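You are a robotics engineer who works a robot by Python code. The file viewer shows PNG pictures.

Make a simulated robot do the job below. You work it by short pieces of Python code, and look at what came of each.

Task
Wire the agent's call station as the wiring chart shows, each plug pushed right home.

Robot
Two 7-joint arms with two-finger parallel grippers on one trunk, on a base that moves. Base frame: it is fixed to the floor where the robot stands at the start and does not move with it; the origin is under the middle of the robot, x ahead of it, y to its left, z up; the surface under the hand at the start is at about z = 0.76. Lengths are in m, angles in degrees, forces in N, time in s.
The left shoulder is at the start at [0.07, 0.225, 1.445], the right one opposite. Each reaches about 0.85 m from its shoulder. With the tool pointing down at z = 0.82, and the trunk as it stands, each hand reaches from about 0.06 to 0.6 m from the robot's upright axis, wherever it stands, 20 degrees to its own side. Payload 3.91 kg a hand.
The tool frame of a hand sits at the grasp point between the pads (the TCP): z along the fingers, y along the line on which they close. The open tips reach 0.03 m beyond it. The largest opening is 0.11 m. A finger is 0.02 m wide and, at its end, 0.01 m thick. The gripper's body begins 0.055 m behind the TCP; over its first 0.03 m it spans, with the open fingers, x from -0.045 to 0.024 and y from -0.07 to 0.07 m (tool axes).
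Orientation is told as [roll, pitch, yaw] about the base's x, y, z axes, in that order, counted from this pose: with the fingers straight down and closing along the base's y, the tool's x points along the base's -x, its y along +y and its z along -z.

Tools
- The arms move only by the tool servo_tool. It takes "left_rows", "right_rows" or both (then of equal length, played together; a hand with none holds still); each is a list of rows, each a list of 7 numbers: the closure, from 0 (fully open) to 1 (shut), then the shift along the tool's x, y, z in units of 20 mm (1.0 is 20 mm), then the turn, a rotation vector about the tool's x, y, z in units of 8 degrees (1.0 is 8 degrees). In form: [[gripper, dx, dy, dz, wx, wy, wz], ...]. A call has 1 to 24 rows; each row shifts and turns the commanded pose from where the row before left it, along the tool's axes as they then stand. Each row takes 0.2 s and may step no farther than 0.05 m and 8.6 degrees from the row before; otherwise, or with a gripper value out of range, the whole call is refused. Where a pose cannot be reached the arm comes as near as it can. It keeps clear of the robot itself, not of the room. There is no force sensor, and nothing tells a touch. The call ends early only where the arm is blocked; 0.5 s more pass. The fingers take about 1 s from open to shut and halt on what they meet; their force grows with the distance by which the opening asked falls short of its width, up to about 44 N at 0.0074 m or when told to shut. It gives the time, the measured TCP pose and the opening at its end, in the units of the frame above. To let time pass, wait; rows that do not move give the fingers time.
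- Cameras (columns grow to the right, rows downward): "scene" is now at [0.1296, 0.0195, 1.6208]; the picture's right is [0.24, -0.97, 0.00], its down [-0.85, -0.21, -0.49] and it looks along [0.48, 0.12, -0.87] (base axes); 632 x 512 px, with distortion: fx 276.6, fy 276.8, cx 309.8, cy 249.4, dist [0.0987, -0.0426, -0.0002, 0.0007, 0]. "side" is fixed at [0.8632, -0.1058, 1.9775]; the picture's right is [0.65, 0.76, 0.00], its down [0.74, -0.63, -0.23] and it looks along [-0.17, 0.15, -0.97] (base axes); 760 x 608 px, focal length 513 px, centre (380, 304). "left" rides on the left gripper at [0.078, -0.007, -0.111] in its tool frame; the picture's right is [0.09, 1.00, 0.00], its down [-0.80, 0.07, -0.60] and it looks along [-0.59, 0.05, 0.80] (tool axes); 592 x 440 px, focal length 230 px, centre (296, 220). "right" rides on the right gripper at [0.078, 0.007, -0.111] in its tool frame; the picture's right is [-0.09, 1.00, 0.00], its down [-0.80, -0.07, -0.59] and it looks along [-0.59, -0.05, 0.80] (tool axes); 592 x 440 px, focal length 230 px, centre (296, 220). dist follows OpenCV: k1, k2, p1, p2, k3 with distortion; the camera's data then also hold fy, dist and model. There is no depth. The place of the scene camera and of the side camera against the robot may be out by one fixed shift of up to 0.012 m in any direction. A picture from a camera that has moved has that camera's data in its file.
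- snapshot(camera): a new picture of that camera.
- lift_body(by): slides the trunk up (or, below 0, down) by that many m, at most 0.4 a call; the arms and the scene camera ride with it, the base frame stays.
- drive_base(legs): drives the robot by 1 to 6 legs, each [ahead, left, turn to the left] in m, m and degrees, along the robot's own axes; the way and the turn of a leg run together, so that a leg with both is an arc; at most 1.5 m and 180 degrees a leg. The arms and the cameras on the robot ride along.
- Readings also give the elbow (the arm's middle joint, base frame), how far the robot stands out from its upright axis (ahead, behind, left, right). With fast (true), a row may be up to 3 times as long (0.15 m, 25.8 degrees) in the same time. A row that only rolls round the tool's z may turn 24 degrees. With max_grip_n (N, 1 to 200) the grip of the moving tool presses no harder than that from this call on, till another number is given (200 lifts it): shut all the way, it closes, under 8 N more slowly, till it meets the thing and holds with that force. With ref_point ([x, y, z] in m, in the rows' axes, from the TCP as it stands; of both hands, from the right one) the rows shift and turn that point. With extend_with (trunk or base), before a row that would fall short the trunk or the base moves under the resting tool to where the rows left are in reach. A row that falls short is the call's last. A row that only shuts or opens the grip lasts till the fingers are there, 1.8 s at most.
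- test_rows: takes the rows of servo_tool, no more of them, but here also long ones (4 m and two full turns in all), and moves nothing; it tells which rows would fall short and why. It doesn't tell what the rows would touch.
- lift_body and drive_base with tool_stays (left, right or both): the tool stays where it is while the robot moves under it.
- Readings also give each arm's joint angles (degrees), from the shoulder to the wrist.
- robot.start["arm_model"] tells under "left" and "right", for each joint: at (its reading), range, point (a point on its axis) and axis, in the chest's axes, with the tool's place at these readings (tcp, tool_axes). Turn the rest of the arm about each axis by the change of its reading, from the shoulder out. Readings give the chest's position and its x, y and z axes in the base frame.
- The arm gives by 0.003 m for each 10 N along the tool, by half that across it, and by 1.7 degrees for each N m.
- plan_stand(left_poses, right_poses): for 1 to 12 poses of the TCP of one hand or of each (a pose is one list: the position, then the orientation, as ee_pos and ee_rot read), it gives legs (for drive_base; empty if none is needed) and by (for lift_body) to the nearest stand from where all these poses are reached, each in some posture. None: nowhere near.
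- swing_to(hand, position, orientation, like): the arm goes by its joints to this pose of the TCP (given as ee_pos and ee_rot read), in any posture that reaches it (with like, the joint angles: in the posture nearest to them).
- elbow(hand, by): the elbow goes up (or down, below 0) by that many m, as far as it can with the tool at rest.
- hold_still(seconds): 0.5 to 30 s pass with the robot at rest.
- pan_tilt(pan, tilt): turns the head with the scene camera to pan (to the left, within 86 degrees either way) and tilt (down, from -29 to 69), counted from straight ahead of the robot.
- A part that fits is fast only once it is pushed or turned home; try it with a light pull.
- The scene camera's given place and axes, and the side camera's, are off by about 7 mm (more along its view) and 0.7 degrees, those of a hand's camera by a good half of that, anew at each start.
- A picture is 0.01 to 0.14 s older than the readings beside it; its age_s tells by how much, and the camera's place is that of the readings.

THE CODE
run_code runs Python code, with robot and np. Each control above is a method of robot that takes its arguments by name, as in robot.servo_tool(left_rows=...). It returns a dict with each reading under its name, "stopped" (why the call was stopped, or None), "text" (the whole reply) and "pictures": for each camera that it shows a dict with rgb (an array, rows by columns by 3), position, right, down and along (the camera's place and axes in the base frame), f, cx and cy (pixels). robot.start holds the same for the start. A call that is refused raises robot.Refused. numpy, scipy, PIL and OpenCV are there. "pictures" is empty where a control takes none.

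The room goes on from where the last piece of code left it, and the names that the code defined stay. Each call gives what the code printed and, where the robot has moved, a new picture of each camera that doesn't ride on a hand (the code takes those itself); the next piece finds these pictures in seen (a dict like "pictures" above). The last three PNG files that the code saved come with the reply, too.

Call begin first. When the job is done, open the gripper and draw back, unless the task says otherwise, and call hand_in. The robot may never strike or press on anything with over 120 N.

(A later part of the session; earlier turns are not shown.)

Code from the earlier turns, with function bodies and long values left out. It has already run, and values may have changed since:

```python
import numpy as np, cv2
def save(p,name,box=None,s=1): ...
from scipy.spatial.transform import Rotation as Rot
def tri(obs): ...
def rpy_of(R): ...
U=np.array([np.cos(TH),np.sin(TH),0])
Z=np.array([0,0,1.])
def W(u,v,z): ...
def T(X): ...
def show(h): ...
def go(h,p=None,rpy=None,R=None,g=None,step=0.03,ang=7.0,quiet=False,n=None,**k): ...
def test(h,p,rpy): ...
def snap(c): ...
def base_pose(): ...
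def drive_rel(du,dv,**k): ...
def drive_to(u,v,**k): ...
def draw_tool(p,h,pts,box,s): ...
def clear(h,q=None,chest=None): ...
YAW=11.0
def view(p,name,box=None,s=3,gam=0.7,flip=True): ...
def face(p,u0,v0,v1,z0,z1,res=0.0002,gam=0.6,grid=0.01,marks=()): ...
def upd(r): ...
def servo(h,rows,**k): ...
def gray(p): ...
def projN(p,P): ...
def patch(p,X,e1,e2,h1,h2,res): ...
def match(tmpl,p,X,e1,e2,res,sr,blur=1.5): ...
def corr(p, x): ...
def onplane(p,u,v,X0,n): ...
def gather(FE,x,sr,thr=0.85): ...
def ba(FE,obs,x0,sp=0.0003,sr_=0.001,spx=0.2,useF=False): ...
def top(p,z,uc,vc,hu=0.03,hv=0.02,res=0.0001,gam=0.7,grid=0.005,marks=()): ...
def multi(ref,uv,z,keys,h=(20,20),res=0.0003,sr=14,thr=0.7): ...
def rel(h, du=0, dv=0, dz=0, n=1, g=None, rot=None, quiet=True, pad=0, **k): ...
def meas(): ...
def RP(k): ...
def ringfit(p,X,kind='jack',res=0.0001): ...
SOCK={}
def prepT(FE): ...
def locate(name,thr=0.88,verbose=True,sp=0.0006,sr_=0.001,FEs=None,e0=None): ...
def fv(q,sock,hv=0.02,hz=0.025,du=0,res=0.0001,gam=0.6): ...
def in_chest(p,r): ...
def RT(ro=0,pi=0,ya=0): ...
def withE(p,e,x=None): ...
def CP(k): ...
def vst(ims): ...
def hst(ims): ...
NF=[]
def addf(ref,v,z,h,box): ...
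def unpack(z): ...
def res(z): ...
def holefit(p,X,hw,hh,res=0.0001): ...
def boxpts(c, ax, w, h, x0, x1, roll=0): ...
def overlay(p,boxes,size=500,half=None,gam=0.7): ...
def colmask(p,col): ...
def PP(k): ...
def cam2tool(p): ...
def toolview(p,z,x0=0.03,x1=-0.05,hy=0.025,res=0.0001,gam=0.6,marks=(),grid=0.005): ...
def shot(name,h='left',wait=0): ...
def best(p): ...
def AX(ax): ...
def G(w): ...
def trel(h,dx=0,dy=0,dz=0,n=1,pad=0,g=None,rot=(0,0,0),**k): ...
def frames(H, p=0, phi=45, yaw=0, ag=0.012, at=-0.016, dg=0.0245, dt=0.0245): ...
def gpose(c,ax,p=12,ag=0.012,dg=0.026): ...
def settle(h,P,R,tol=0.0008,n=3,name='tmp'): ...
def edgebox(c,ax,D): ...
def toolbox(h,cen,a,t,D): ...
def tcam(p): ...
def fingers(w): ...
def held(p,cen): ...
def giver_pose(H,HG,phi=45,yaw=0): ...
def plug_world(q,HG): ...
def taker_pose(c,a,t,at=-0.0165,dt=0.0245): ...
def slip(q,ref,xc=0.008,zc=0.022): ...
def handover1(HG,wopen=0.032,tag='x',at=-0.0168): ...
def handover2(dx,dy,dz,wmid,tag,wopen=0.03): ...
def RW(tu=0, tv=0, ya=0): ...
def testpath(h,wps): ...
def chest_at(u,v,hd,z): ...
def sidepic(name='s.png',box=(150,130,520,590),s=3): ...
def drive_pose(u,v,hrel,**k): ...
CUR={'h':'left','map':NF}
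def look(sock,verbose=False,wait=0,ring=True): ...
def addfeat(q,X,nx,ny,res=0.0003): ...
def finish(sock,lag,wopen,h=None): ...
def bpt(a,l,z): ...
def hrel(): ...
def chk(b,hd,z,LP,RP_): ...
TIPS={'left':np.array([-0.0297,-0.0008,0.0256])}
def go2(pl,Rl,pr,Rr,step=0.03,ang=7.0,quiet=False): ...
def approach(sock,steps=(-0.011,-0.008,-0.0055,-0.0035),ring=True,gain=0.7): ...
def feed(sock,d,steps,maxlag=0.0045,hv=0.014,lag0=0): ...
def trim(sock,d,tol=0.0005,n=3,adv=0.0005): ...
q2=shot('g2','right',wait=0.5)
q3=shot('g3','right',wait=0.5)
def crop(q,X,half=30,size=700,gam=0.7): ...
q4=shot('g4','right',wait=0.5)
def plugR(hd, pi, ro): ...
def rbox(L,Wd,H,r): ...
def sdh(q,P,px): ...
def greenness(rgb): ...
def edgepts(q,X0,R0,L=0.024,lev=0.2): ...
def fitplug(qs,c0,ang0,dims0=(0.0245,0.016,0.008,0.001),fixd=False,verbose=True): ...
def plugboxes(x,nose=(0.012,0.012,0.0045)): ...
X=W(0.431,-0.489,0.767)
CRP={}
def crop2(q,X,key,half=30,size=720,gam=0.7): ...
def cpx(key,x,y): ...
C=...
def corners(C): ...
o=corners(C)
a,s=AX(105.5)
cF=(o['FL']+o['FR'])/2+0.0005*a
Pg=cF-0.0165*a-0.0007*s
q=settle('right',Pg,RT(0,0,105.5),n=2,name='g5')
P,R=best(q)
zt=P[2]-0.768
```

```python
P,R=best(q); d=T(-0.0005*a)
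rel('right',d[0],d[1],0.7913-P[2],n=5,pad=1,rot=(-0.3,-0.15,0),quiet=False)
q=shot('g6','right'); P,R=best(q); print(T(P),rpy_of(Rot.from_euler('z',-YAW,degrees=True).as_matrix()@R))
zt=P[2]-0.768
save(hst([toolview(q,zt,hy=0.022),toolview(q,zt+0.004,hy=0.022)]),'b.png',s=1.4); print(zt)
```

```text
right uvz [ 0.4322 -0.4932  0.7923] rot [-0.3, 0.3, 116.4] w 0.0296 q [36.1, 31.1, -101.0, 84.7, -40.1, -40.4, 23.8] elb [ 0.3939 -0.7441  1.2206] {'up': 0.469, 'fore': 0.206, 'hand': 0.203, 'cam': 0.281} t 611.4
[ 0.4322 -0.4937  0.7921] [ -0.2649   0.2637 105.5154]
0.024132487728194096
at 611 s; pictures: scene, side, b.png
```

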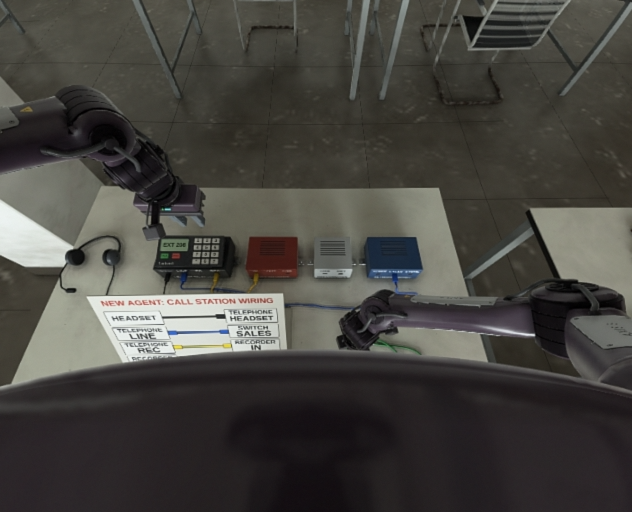

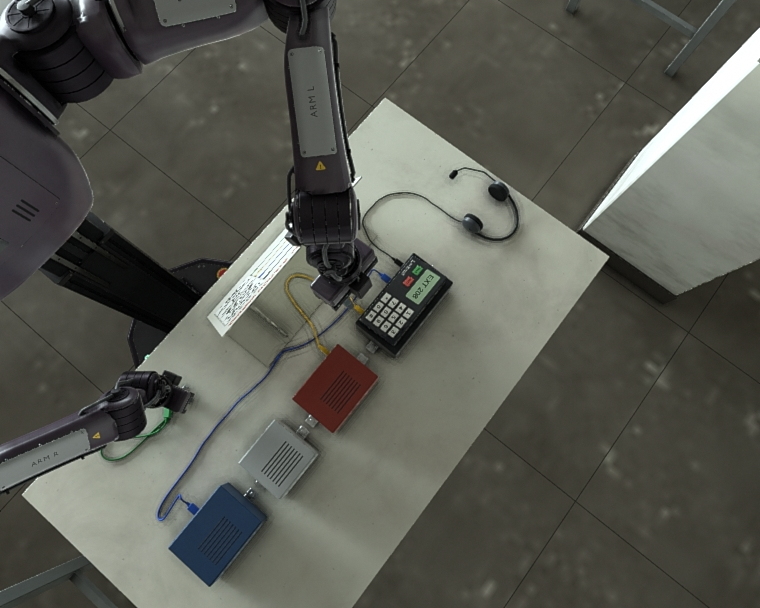

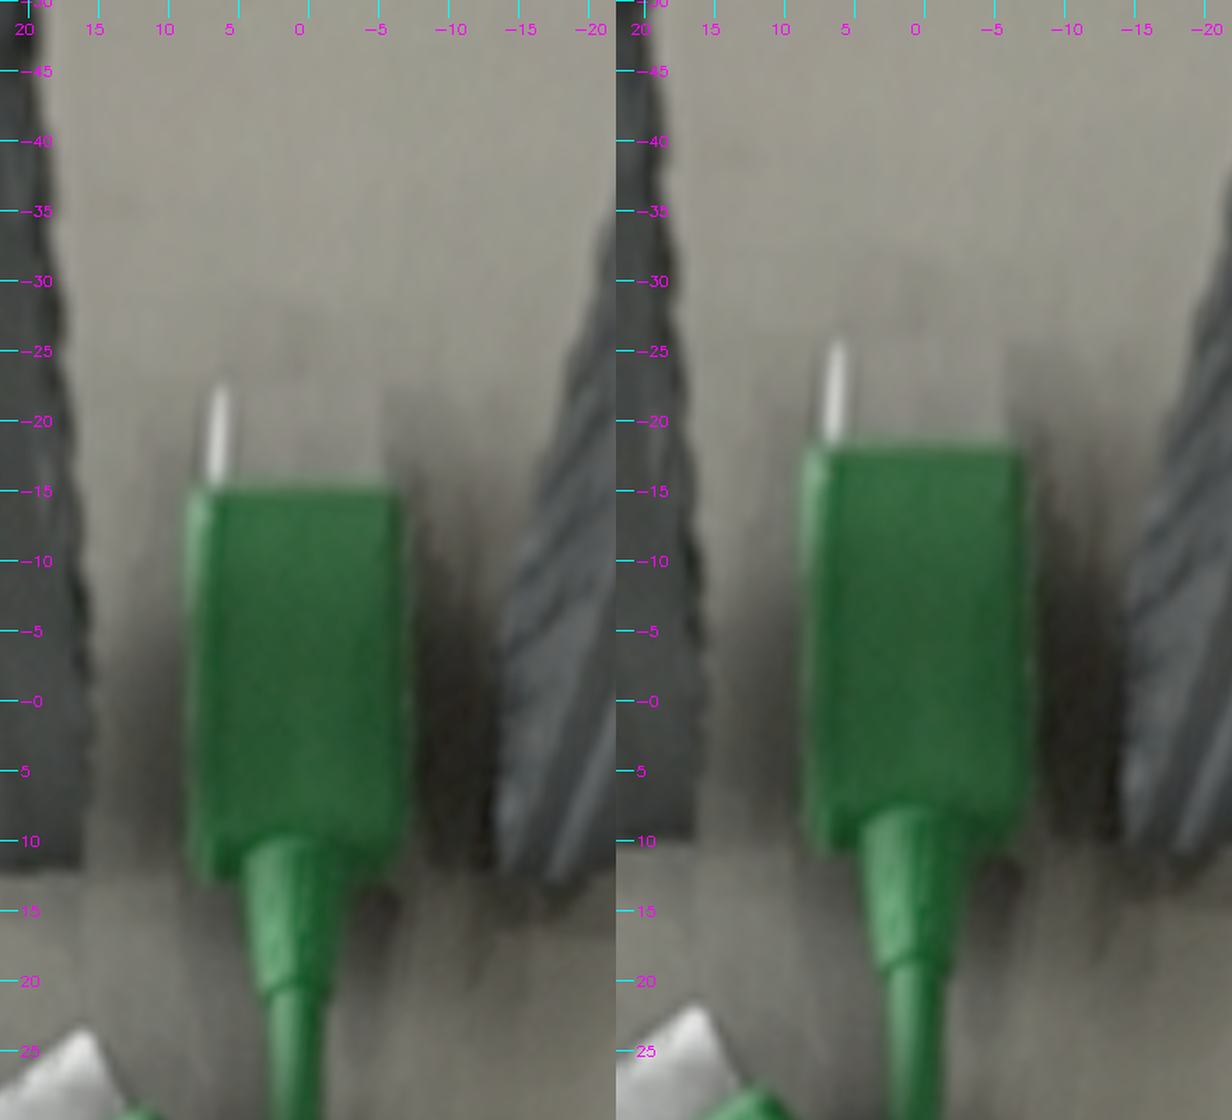

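```python
trel('right',0.0005,0,0.0014,n=1,g=G(0.021),pad=2)
q7=shot('g7','right'); print(T(best(q7)[0]))
trel('right',g=1.0,pad=2); show('right')
q8=shot('g8','right'); P8,R8=best(q8); print(T(P8),rpy_of(Rot.from_euler('z',-YAW,degrees=True).as_matrix()@R8))
rel('right',0.006,0,0.008,n=3,pad=1)
q9=shot('g9','right',wait=0.5)
zt=P8[2]-0.768
save(hst([toolview(q8,zt,hy=0.018),toolview(q9,zt,hy=0.018),toolview(q9,zt+0.002,hy=0.018)]),'b.png',s=1.4); print(zt, slip(q9,q8))
```

```text
[ 0.4318 -0.4937  0.7908]
right uvz [ 0.4322 -0.4932  0.7907] rot [-0.1, 0.2, 116.5] w 0.0149 q [36.0, 30.9, -101.0, 84.2, -40.1, -40.1, 23.6] elb [ 0.3915 -0.7421  1.22  ] {'up': 0.468, 'fore': 0.206, 'hand': 0.203, 'cam': 0.281} t 613.1
[ 0.4323 -0.4936  0.7898] [ -0.0466   0.3067 105.5248]
0.021840298007961945 (array([-0.23,  0.31]), 0.86)
at 615 s; pictures: scene, side, b.png
```

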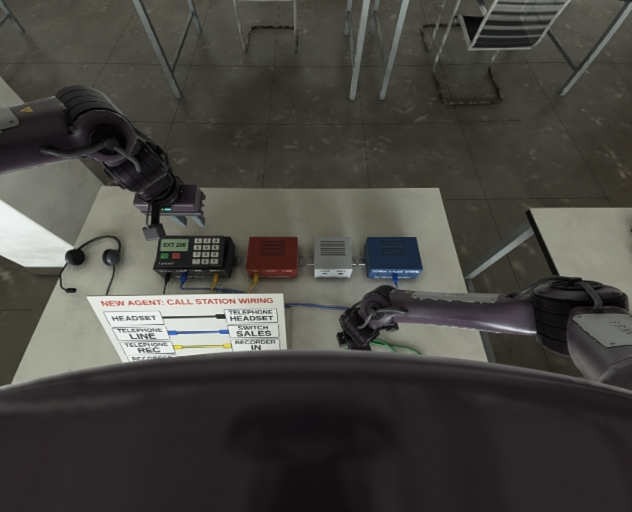

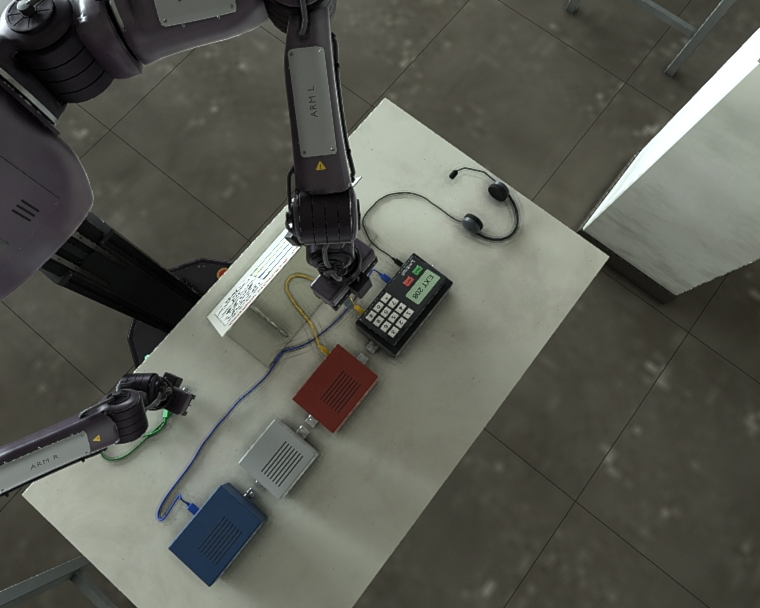

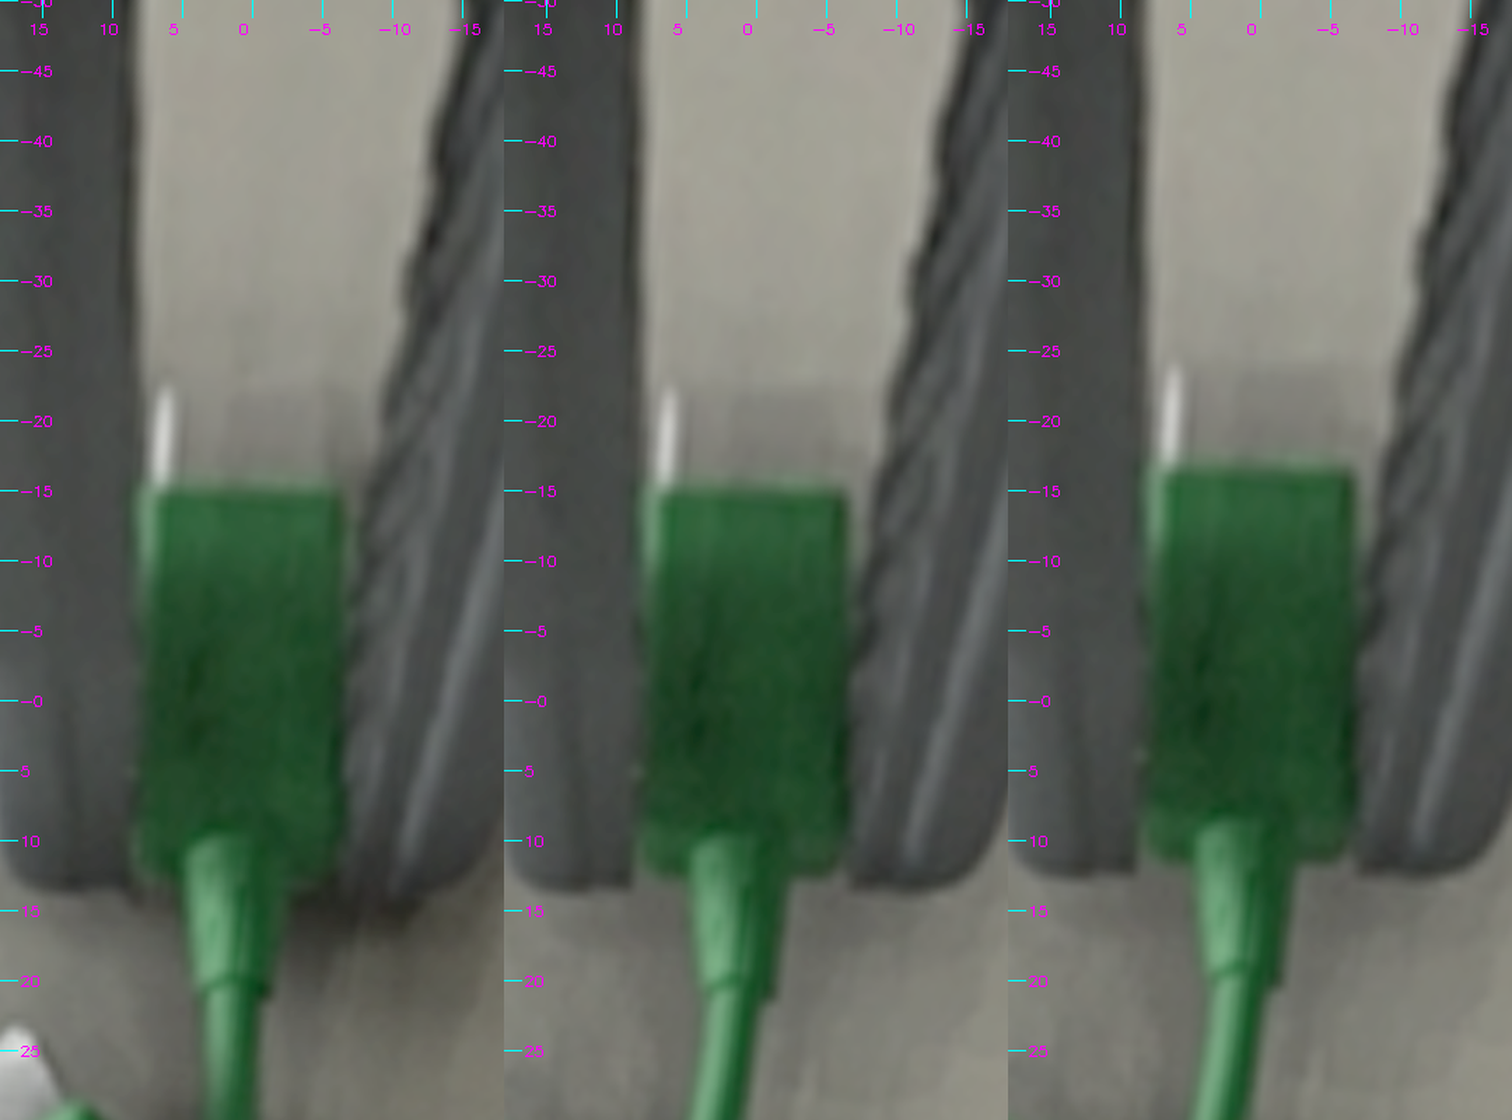

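```python
TIPS['right']=np.array([-0.0243,0.0007,0.0265])
go('right',W(0.48,-0.497,0.802),R=RT(0,0,85),step=0.008,ang=4)
q=shot('g10','right',wait=0.5); view(q,'a.png',s=2)
go('right',W(0.515,-0.51,0.815),R=RT(0,0,60),step=0.008,ang=4)
q=shot('g11','right',wait=0.5); view(q,'b.png',s=2)
```

```text
right uvz [ 0.4796 -0.4976  0.8018] rot [0.2, -0.4, 96.4] w 0.0149 q [35.3, 30.8, -91.5, 80.4, -45.8, -38.0, 38.8] elb [ 0.3939 -0.7427  1.2215] {'up': 0.467, 'fore': 0.211, 'hand': 0.203, 'cam': 0.281} t 616.2
right uvz [ 0.5155 -0.5107  0.8145] rot [-0.1, 0.2, 70.6] w 0.0149 q [32.2, 31.1, -80.3, 78.0, -51.0, -39.9, 58.3] elb [ 0.3816 -0.7423  1.214 ] {'up': 0.468, 'fore': 0.23, 'hand': 0.218, 'cam': 0.277} t 618.7
at 619 s; pictures: scene, side, a.png, b.png
```

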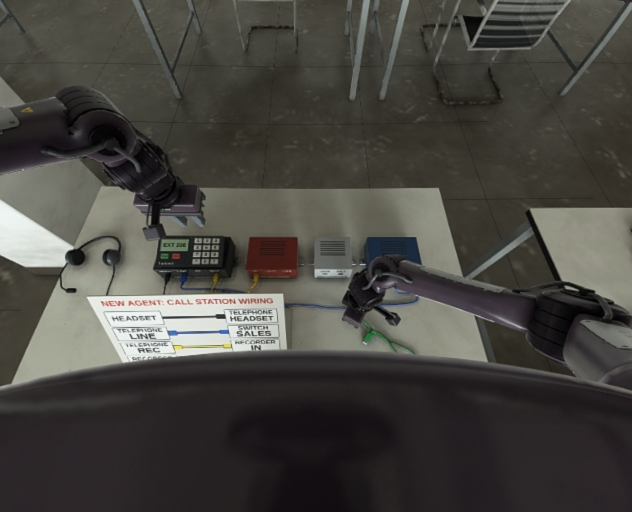

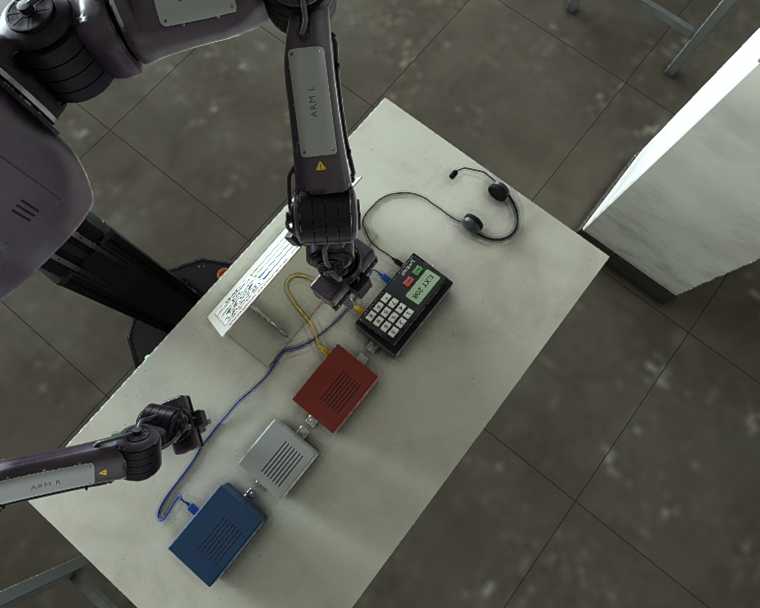

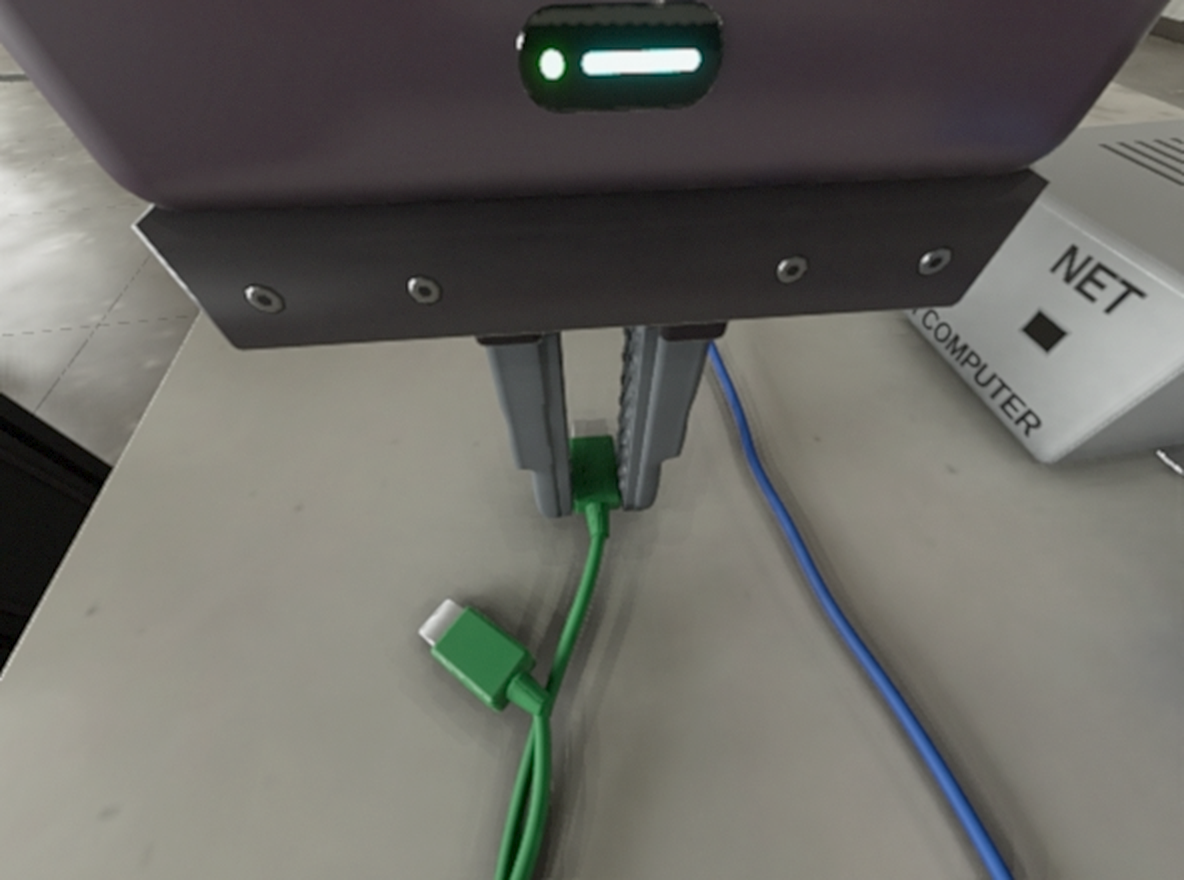

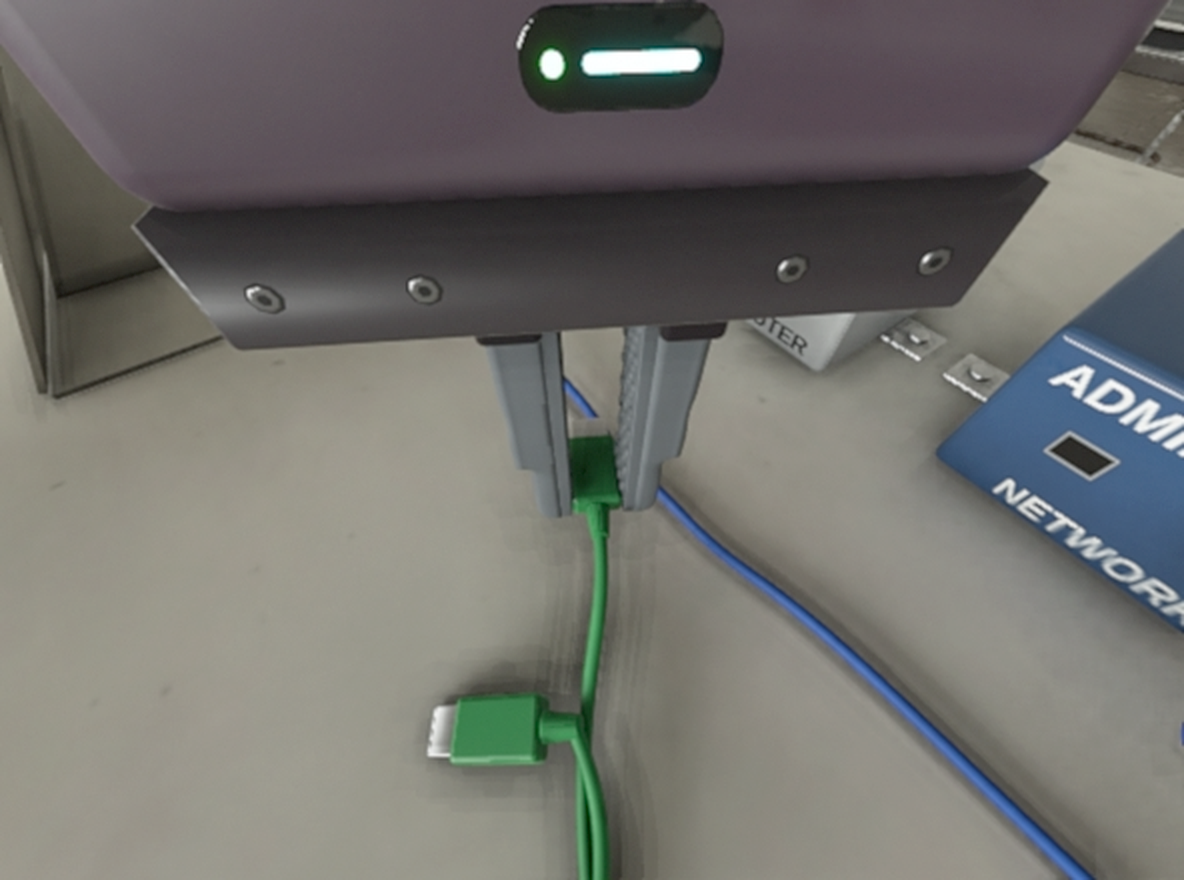

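```python
go('right',W(0.55,-0.57,0.83),R=RT(0,0,25),step=0.008,ang=4)
q=shot('g12','right',wait=0.5); view(q,'a.png',s=2)
```

```text
right uvz [ 0.5499 -0.5701  0.8312] rot [0.0, -0.4, 36.2] w 0.0149 q [28.6, 36.9, -67.8, 77.9, -54.7, -38.5, 83.1] elb [ 0.3668 -0.7723  1.2189] {'up': 0.497, 'fore': 0.3, 'hand': 0.28, 'cam': 0.292} t 621.5
at 622 s; pictures: scene, side, a.png
```

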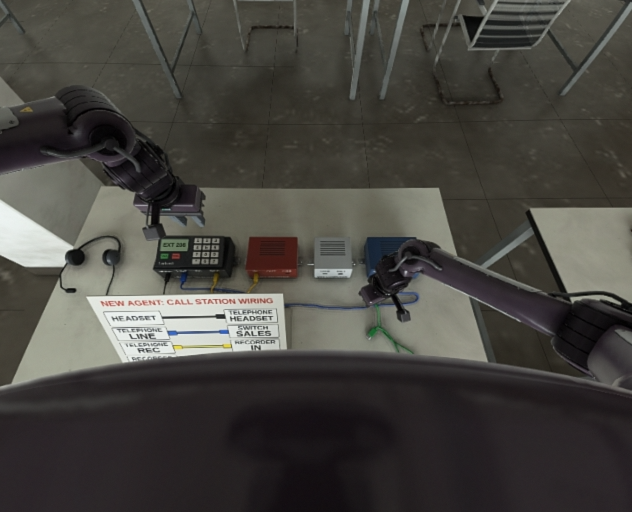

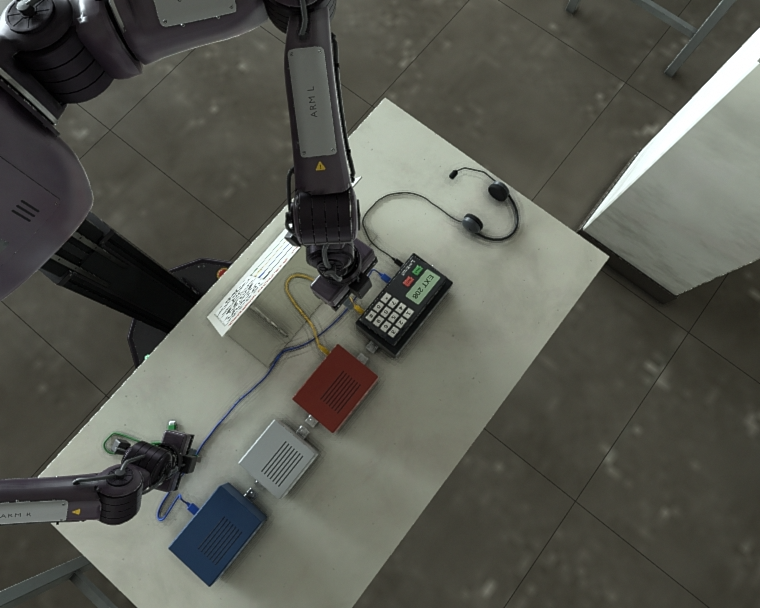

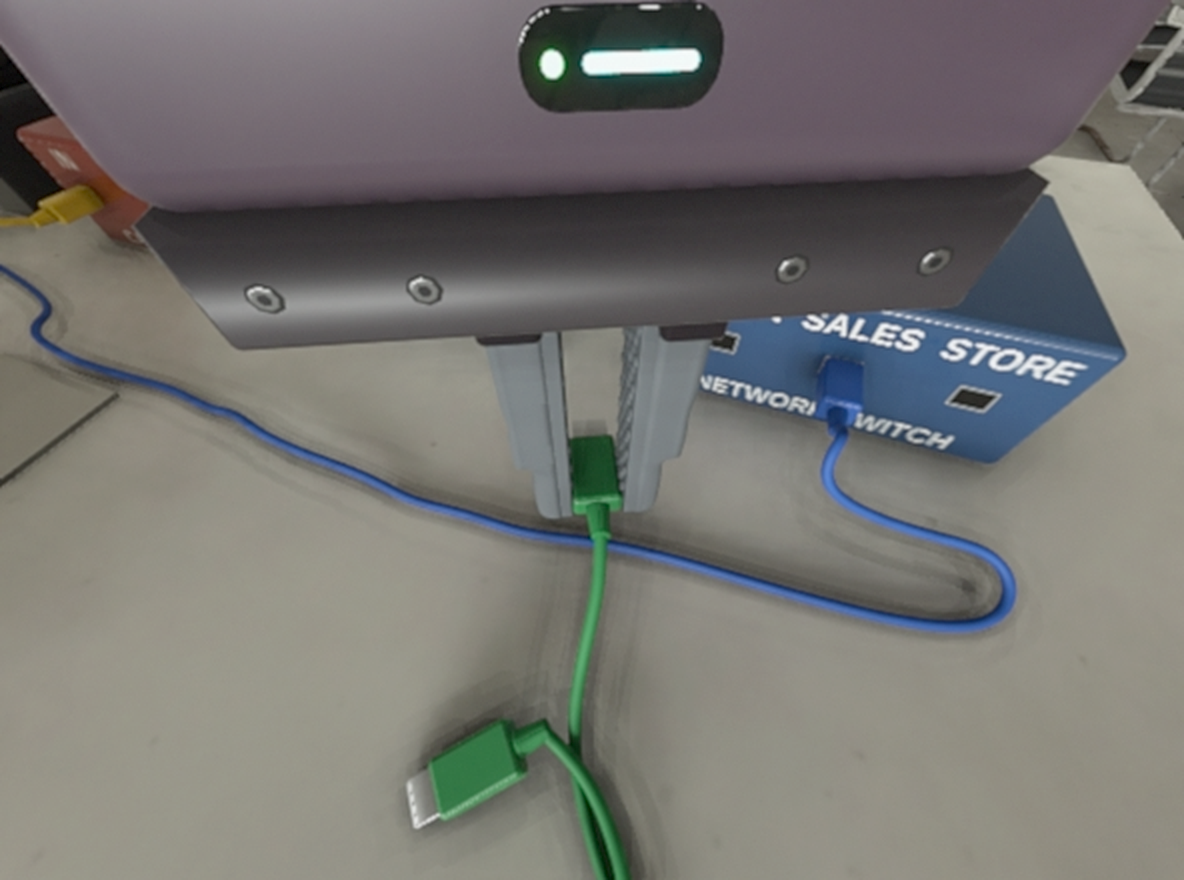

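```python
go('right',W(0.55,-0.68,0.845),R=RT(0,0,0),step=0.01,ang=4)
q=shot('g13','right',wait=0.5); view(q,'a.png',s=2)
```

```text
right uvz [ 0.5508 -0.6787  0.8448] rot [0.0, 0.3, 11.0] w 0.0149 q [23.5, 49.1, -59.0, 79.8, -55.3, -31.4, 98.9] elb [ 0.3325 -0.82    1.2502] {'up': 0.54, 'fore': 0.403, 'hand': 0.381, 'cam': 0.36} t 625.5
at 626 s; pictures: scene, side, a.png
```

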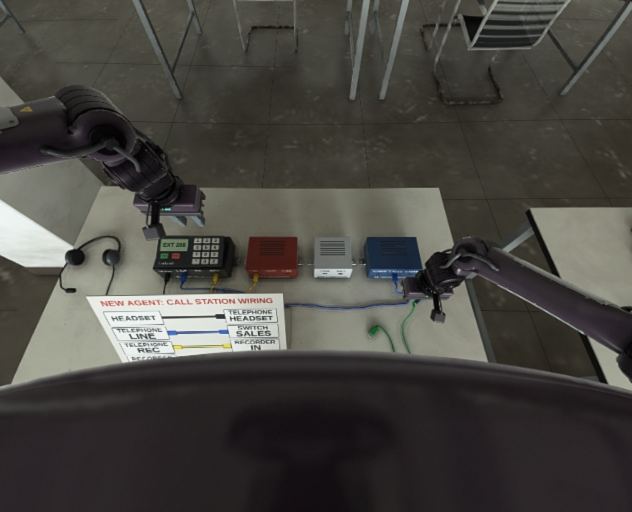

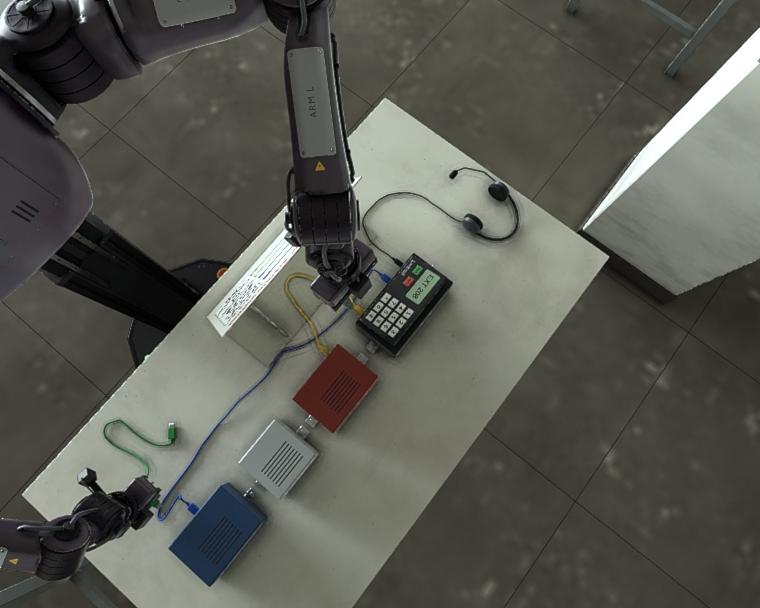

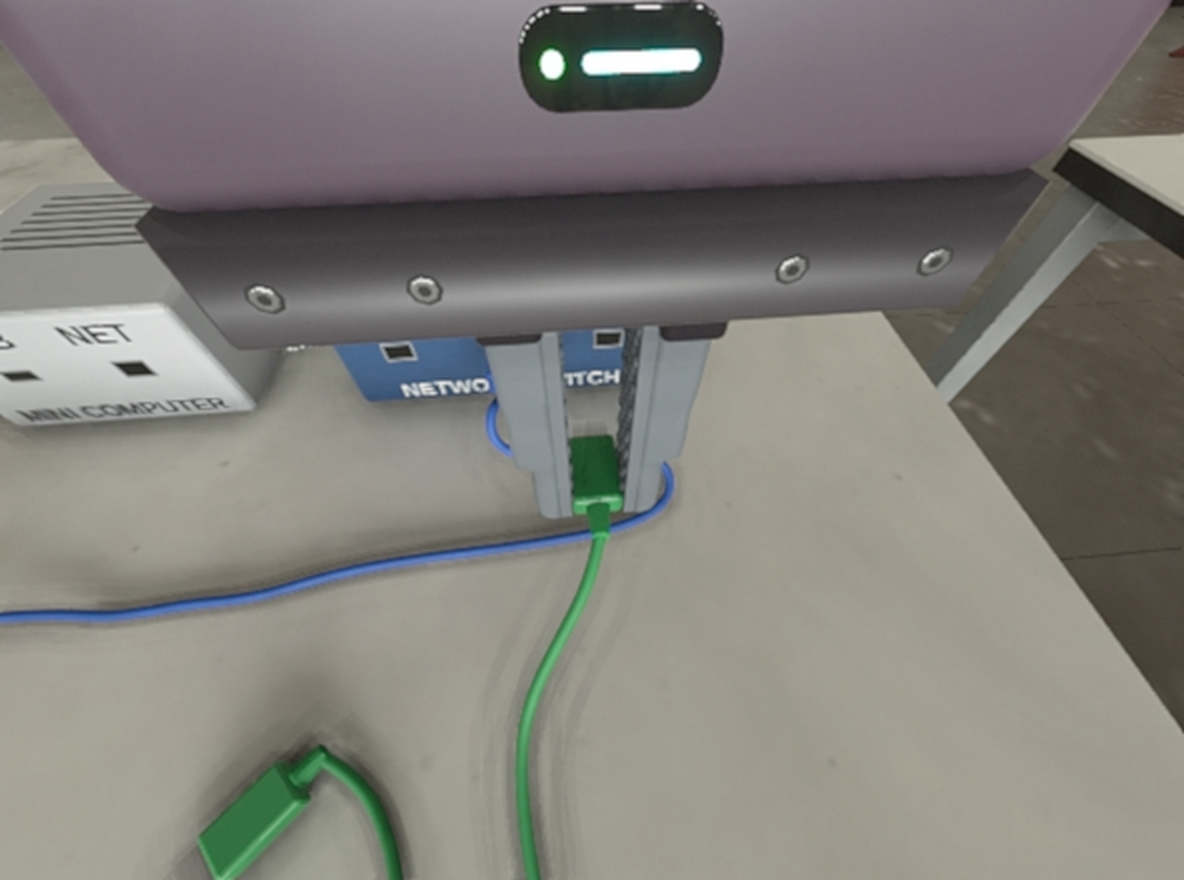

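```python
save(hst([top(CP('g12'),0.768,0.46,-0.56,hu=0.04,hv=0.035),top(CP('g13'),0.768,0.46,-0.56,hu=0.04,hv=0.035)]),'b.png')
p=snap('side'); save(p,'s.png',box=(90,390,210,510),s=7)
```

```text
at 626 s; pictures: b.png, s.png
```

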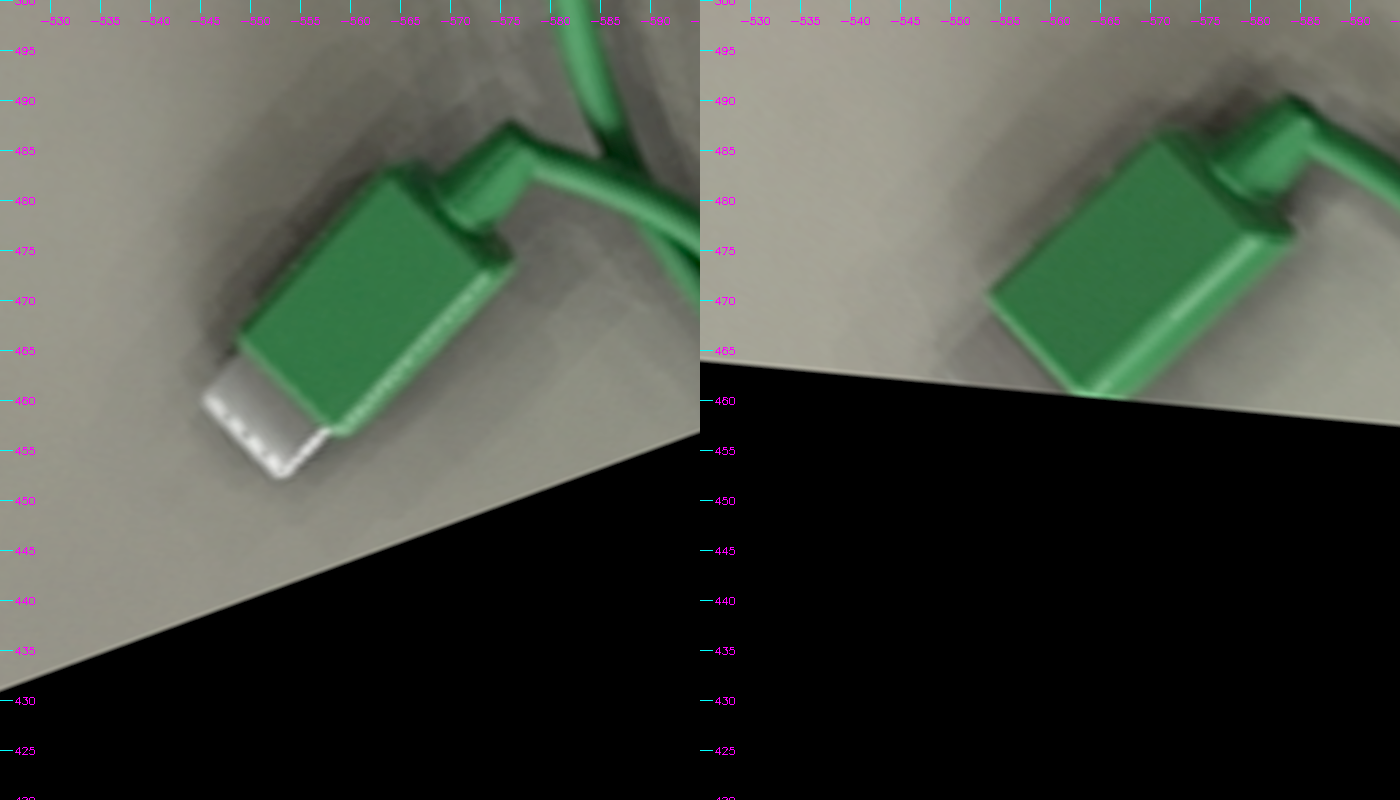

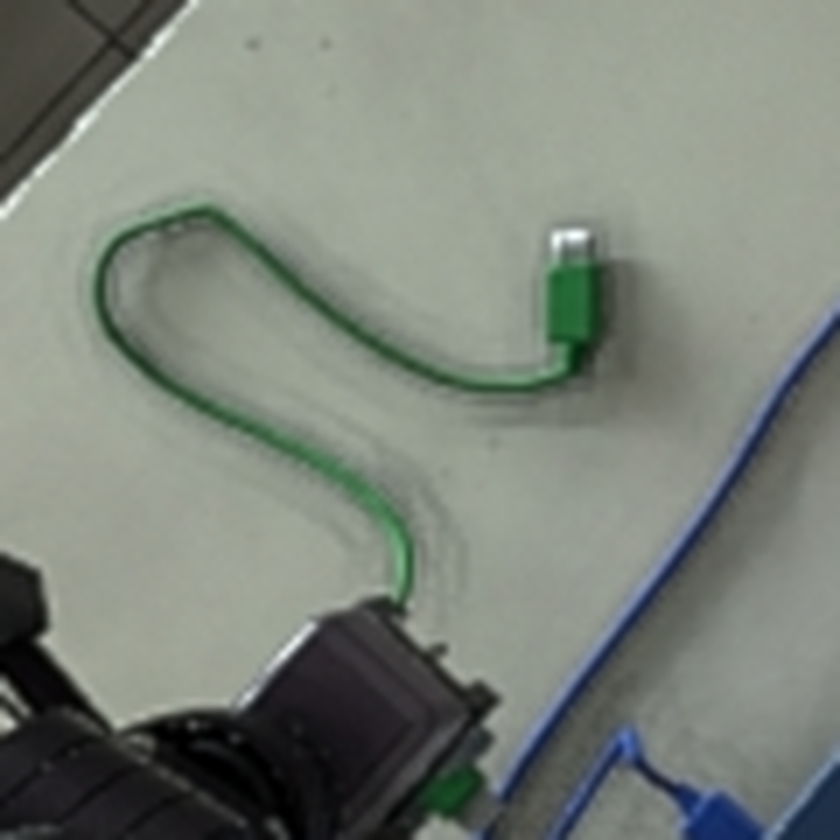

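```python
go('right',W(0.59,-0.72,1.02),R=RT(0,0,10),step=0.015)
p1=snap('side')
go('right',W(0.62,-0.58,0.96),R=RT(0,0,15),step=0.015)
p2=snap('side')
save(hst([p1['rgb'][340:560,70:290],p2['rgb'][340:560,70:290]]),'s.png',s=3.5)
```

```text
right uvz [ 0.5873 -0.7218  1.0196] rot [0.1, -0.2, 20.7] w 0.0149 q [45.2, 65.6, -62.7, 99.1, -77.6, -19.1, 107.3] elb [ 0.3447 -0.8693  1.3459] {'up': 0.557, 'fore': 0.499, 'hand': 0.405, 'cam': 0.426} t 629.0
right uvz [ 0.6218 -0.5795  0.9607] rot [0.0, 0.0, 26.3] w 0.0149 q [52.1, 41.3, -76.1, 86.6, -74.7, -26.9, 113.0] elb [ 0.4346 -0.7866  1.2968] {'up': 0.524, 'fore': 0.368, 'hand': 0.287, 'cam': 0.283} t 632.0
at 632 s; pictures: scene, side, s.png
```

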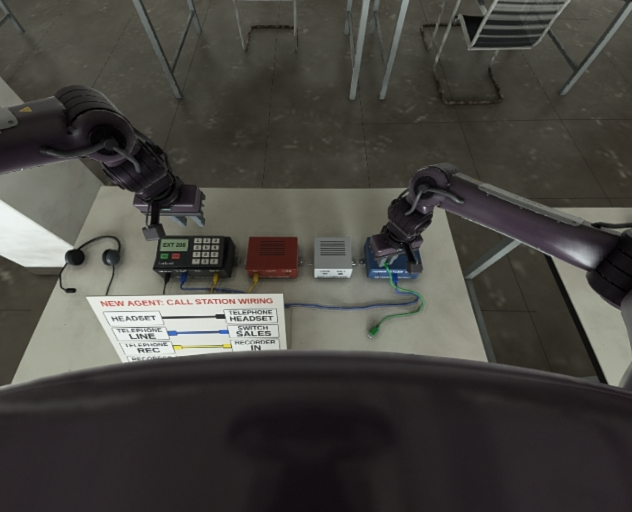

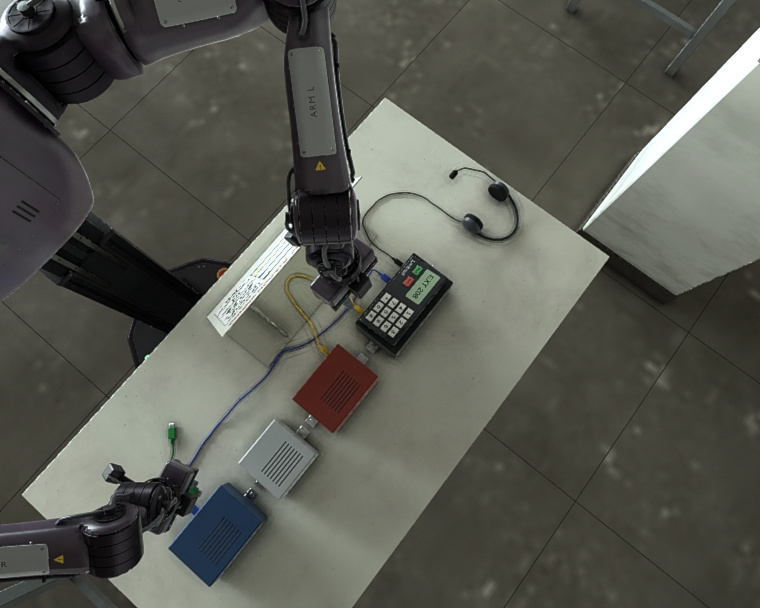

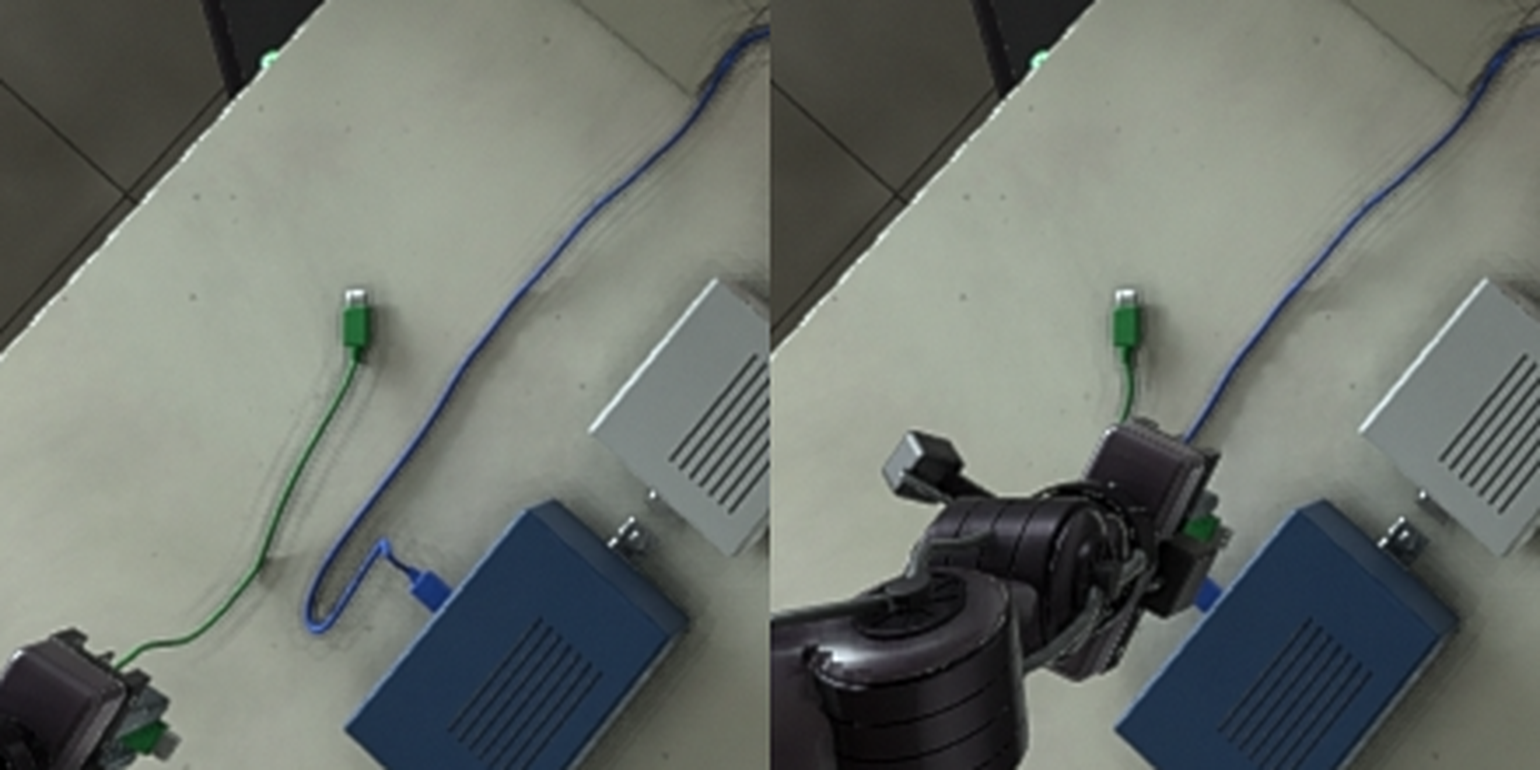

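```python
TIP=TIPS['right']; CUR.update(h='right',map=NF,sp=0.002)
tgt=SOCK['CUSB']-RT()@TIP; print(T(tgt))
go('right',W(0.595,-0.50,0.875),R=RT(0,0,10),step=0.012)
go('right',tgt-0.022*U+0.02*Z,R=RT(),step=0.012)
go('right',tgt-0.016*U,R=RT(),step=0.008)
d,q=look('CUSB',verbose=True,wait=0.5)
view(q,'a.png',s=2.2)
save(hst([fv(q,'CUSB',hv=0.035,hz=0.03),toolview(q,0.02425,hy=0.018)[100:]]),'b.png',s=1.4)
```

```text
[ 0.6203 -0.4252  0.8211]
right uvz [ 0.5949 -0.4981  0.8746] rot [-0.2, 0.0, 20.7] w 0.0149 q [45.5, 27.1, -81.6, 74.0, -63.5, -33.0, 116.2] elb [ 0.4389 -0.7249  1.2478] {'up': 0.456, 'fore': 0.259, 'hand': 0.22, 'cam': 0.191} t 635.2
right uvz [ 0.5972 -0.426   0.8405] rot [0.0, 0.2, 11.1] w 0.0149 q [42.7, 12.8, -80.2, 58.6, -59.1, -36.0, 121.2] elb [ 0.4444 -0.6536  1.2186] {'up': 0.38, 'fore': 0.195, 'hand': 0.17, 'cam': 0.12} t 637.2
right uvz [ 0.6035 -0.4252  0.8204] rot [0.0, -0.2, 11.1] w 0.0149 q [42.3, 10.1, -81.3, 52.1, -55.1, -34.1, 117.0] elb [ 0.4409 -0.6354  1.2164] {'up': 0.367, 'fore': 0.19, 'hand': 0.175, 'cam': 0.134} t 638.4
  feats [1, 3, 4, 5, 6, 9, 10, 17, 18, 21, 22, 27, 28, 29] rms 0.15 e mm [ 0.43 -0.11 -1.49  0.18 -1.21 -1.04] sd [0.09 0.04 0.04]
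k119 tip-socket mm [-16.34  -0.91  -0.61] bias [0. 0.] s 0.00 rpy [-0.04 -0.27  0.09] w 0.0149 ee [ 603.4 -425.4  820.4]
at 639 s; pictures: scene, side, a.png, b.png
```

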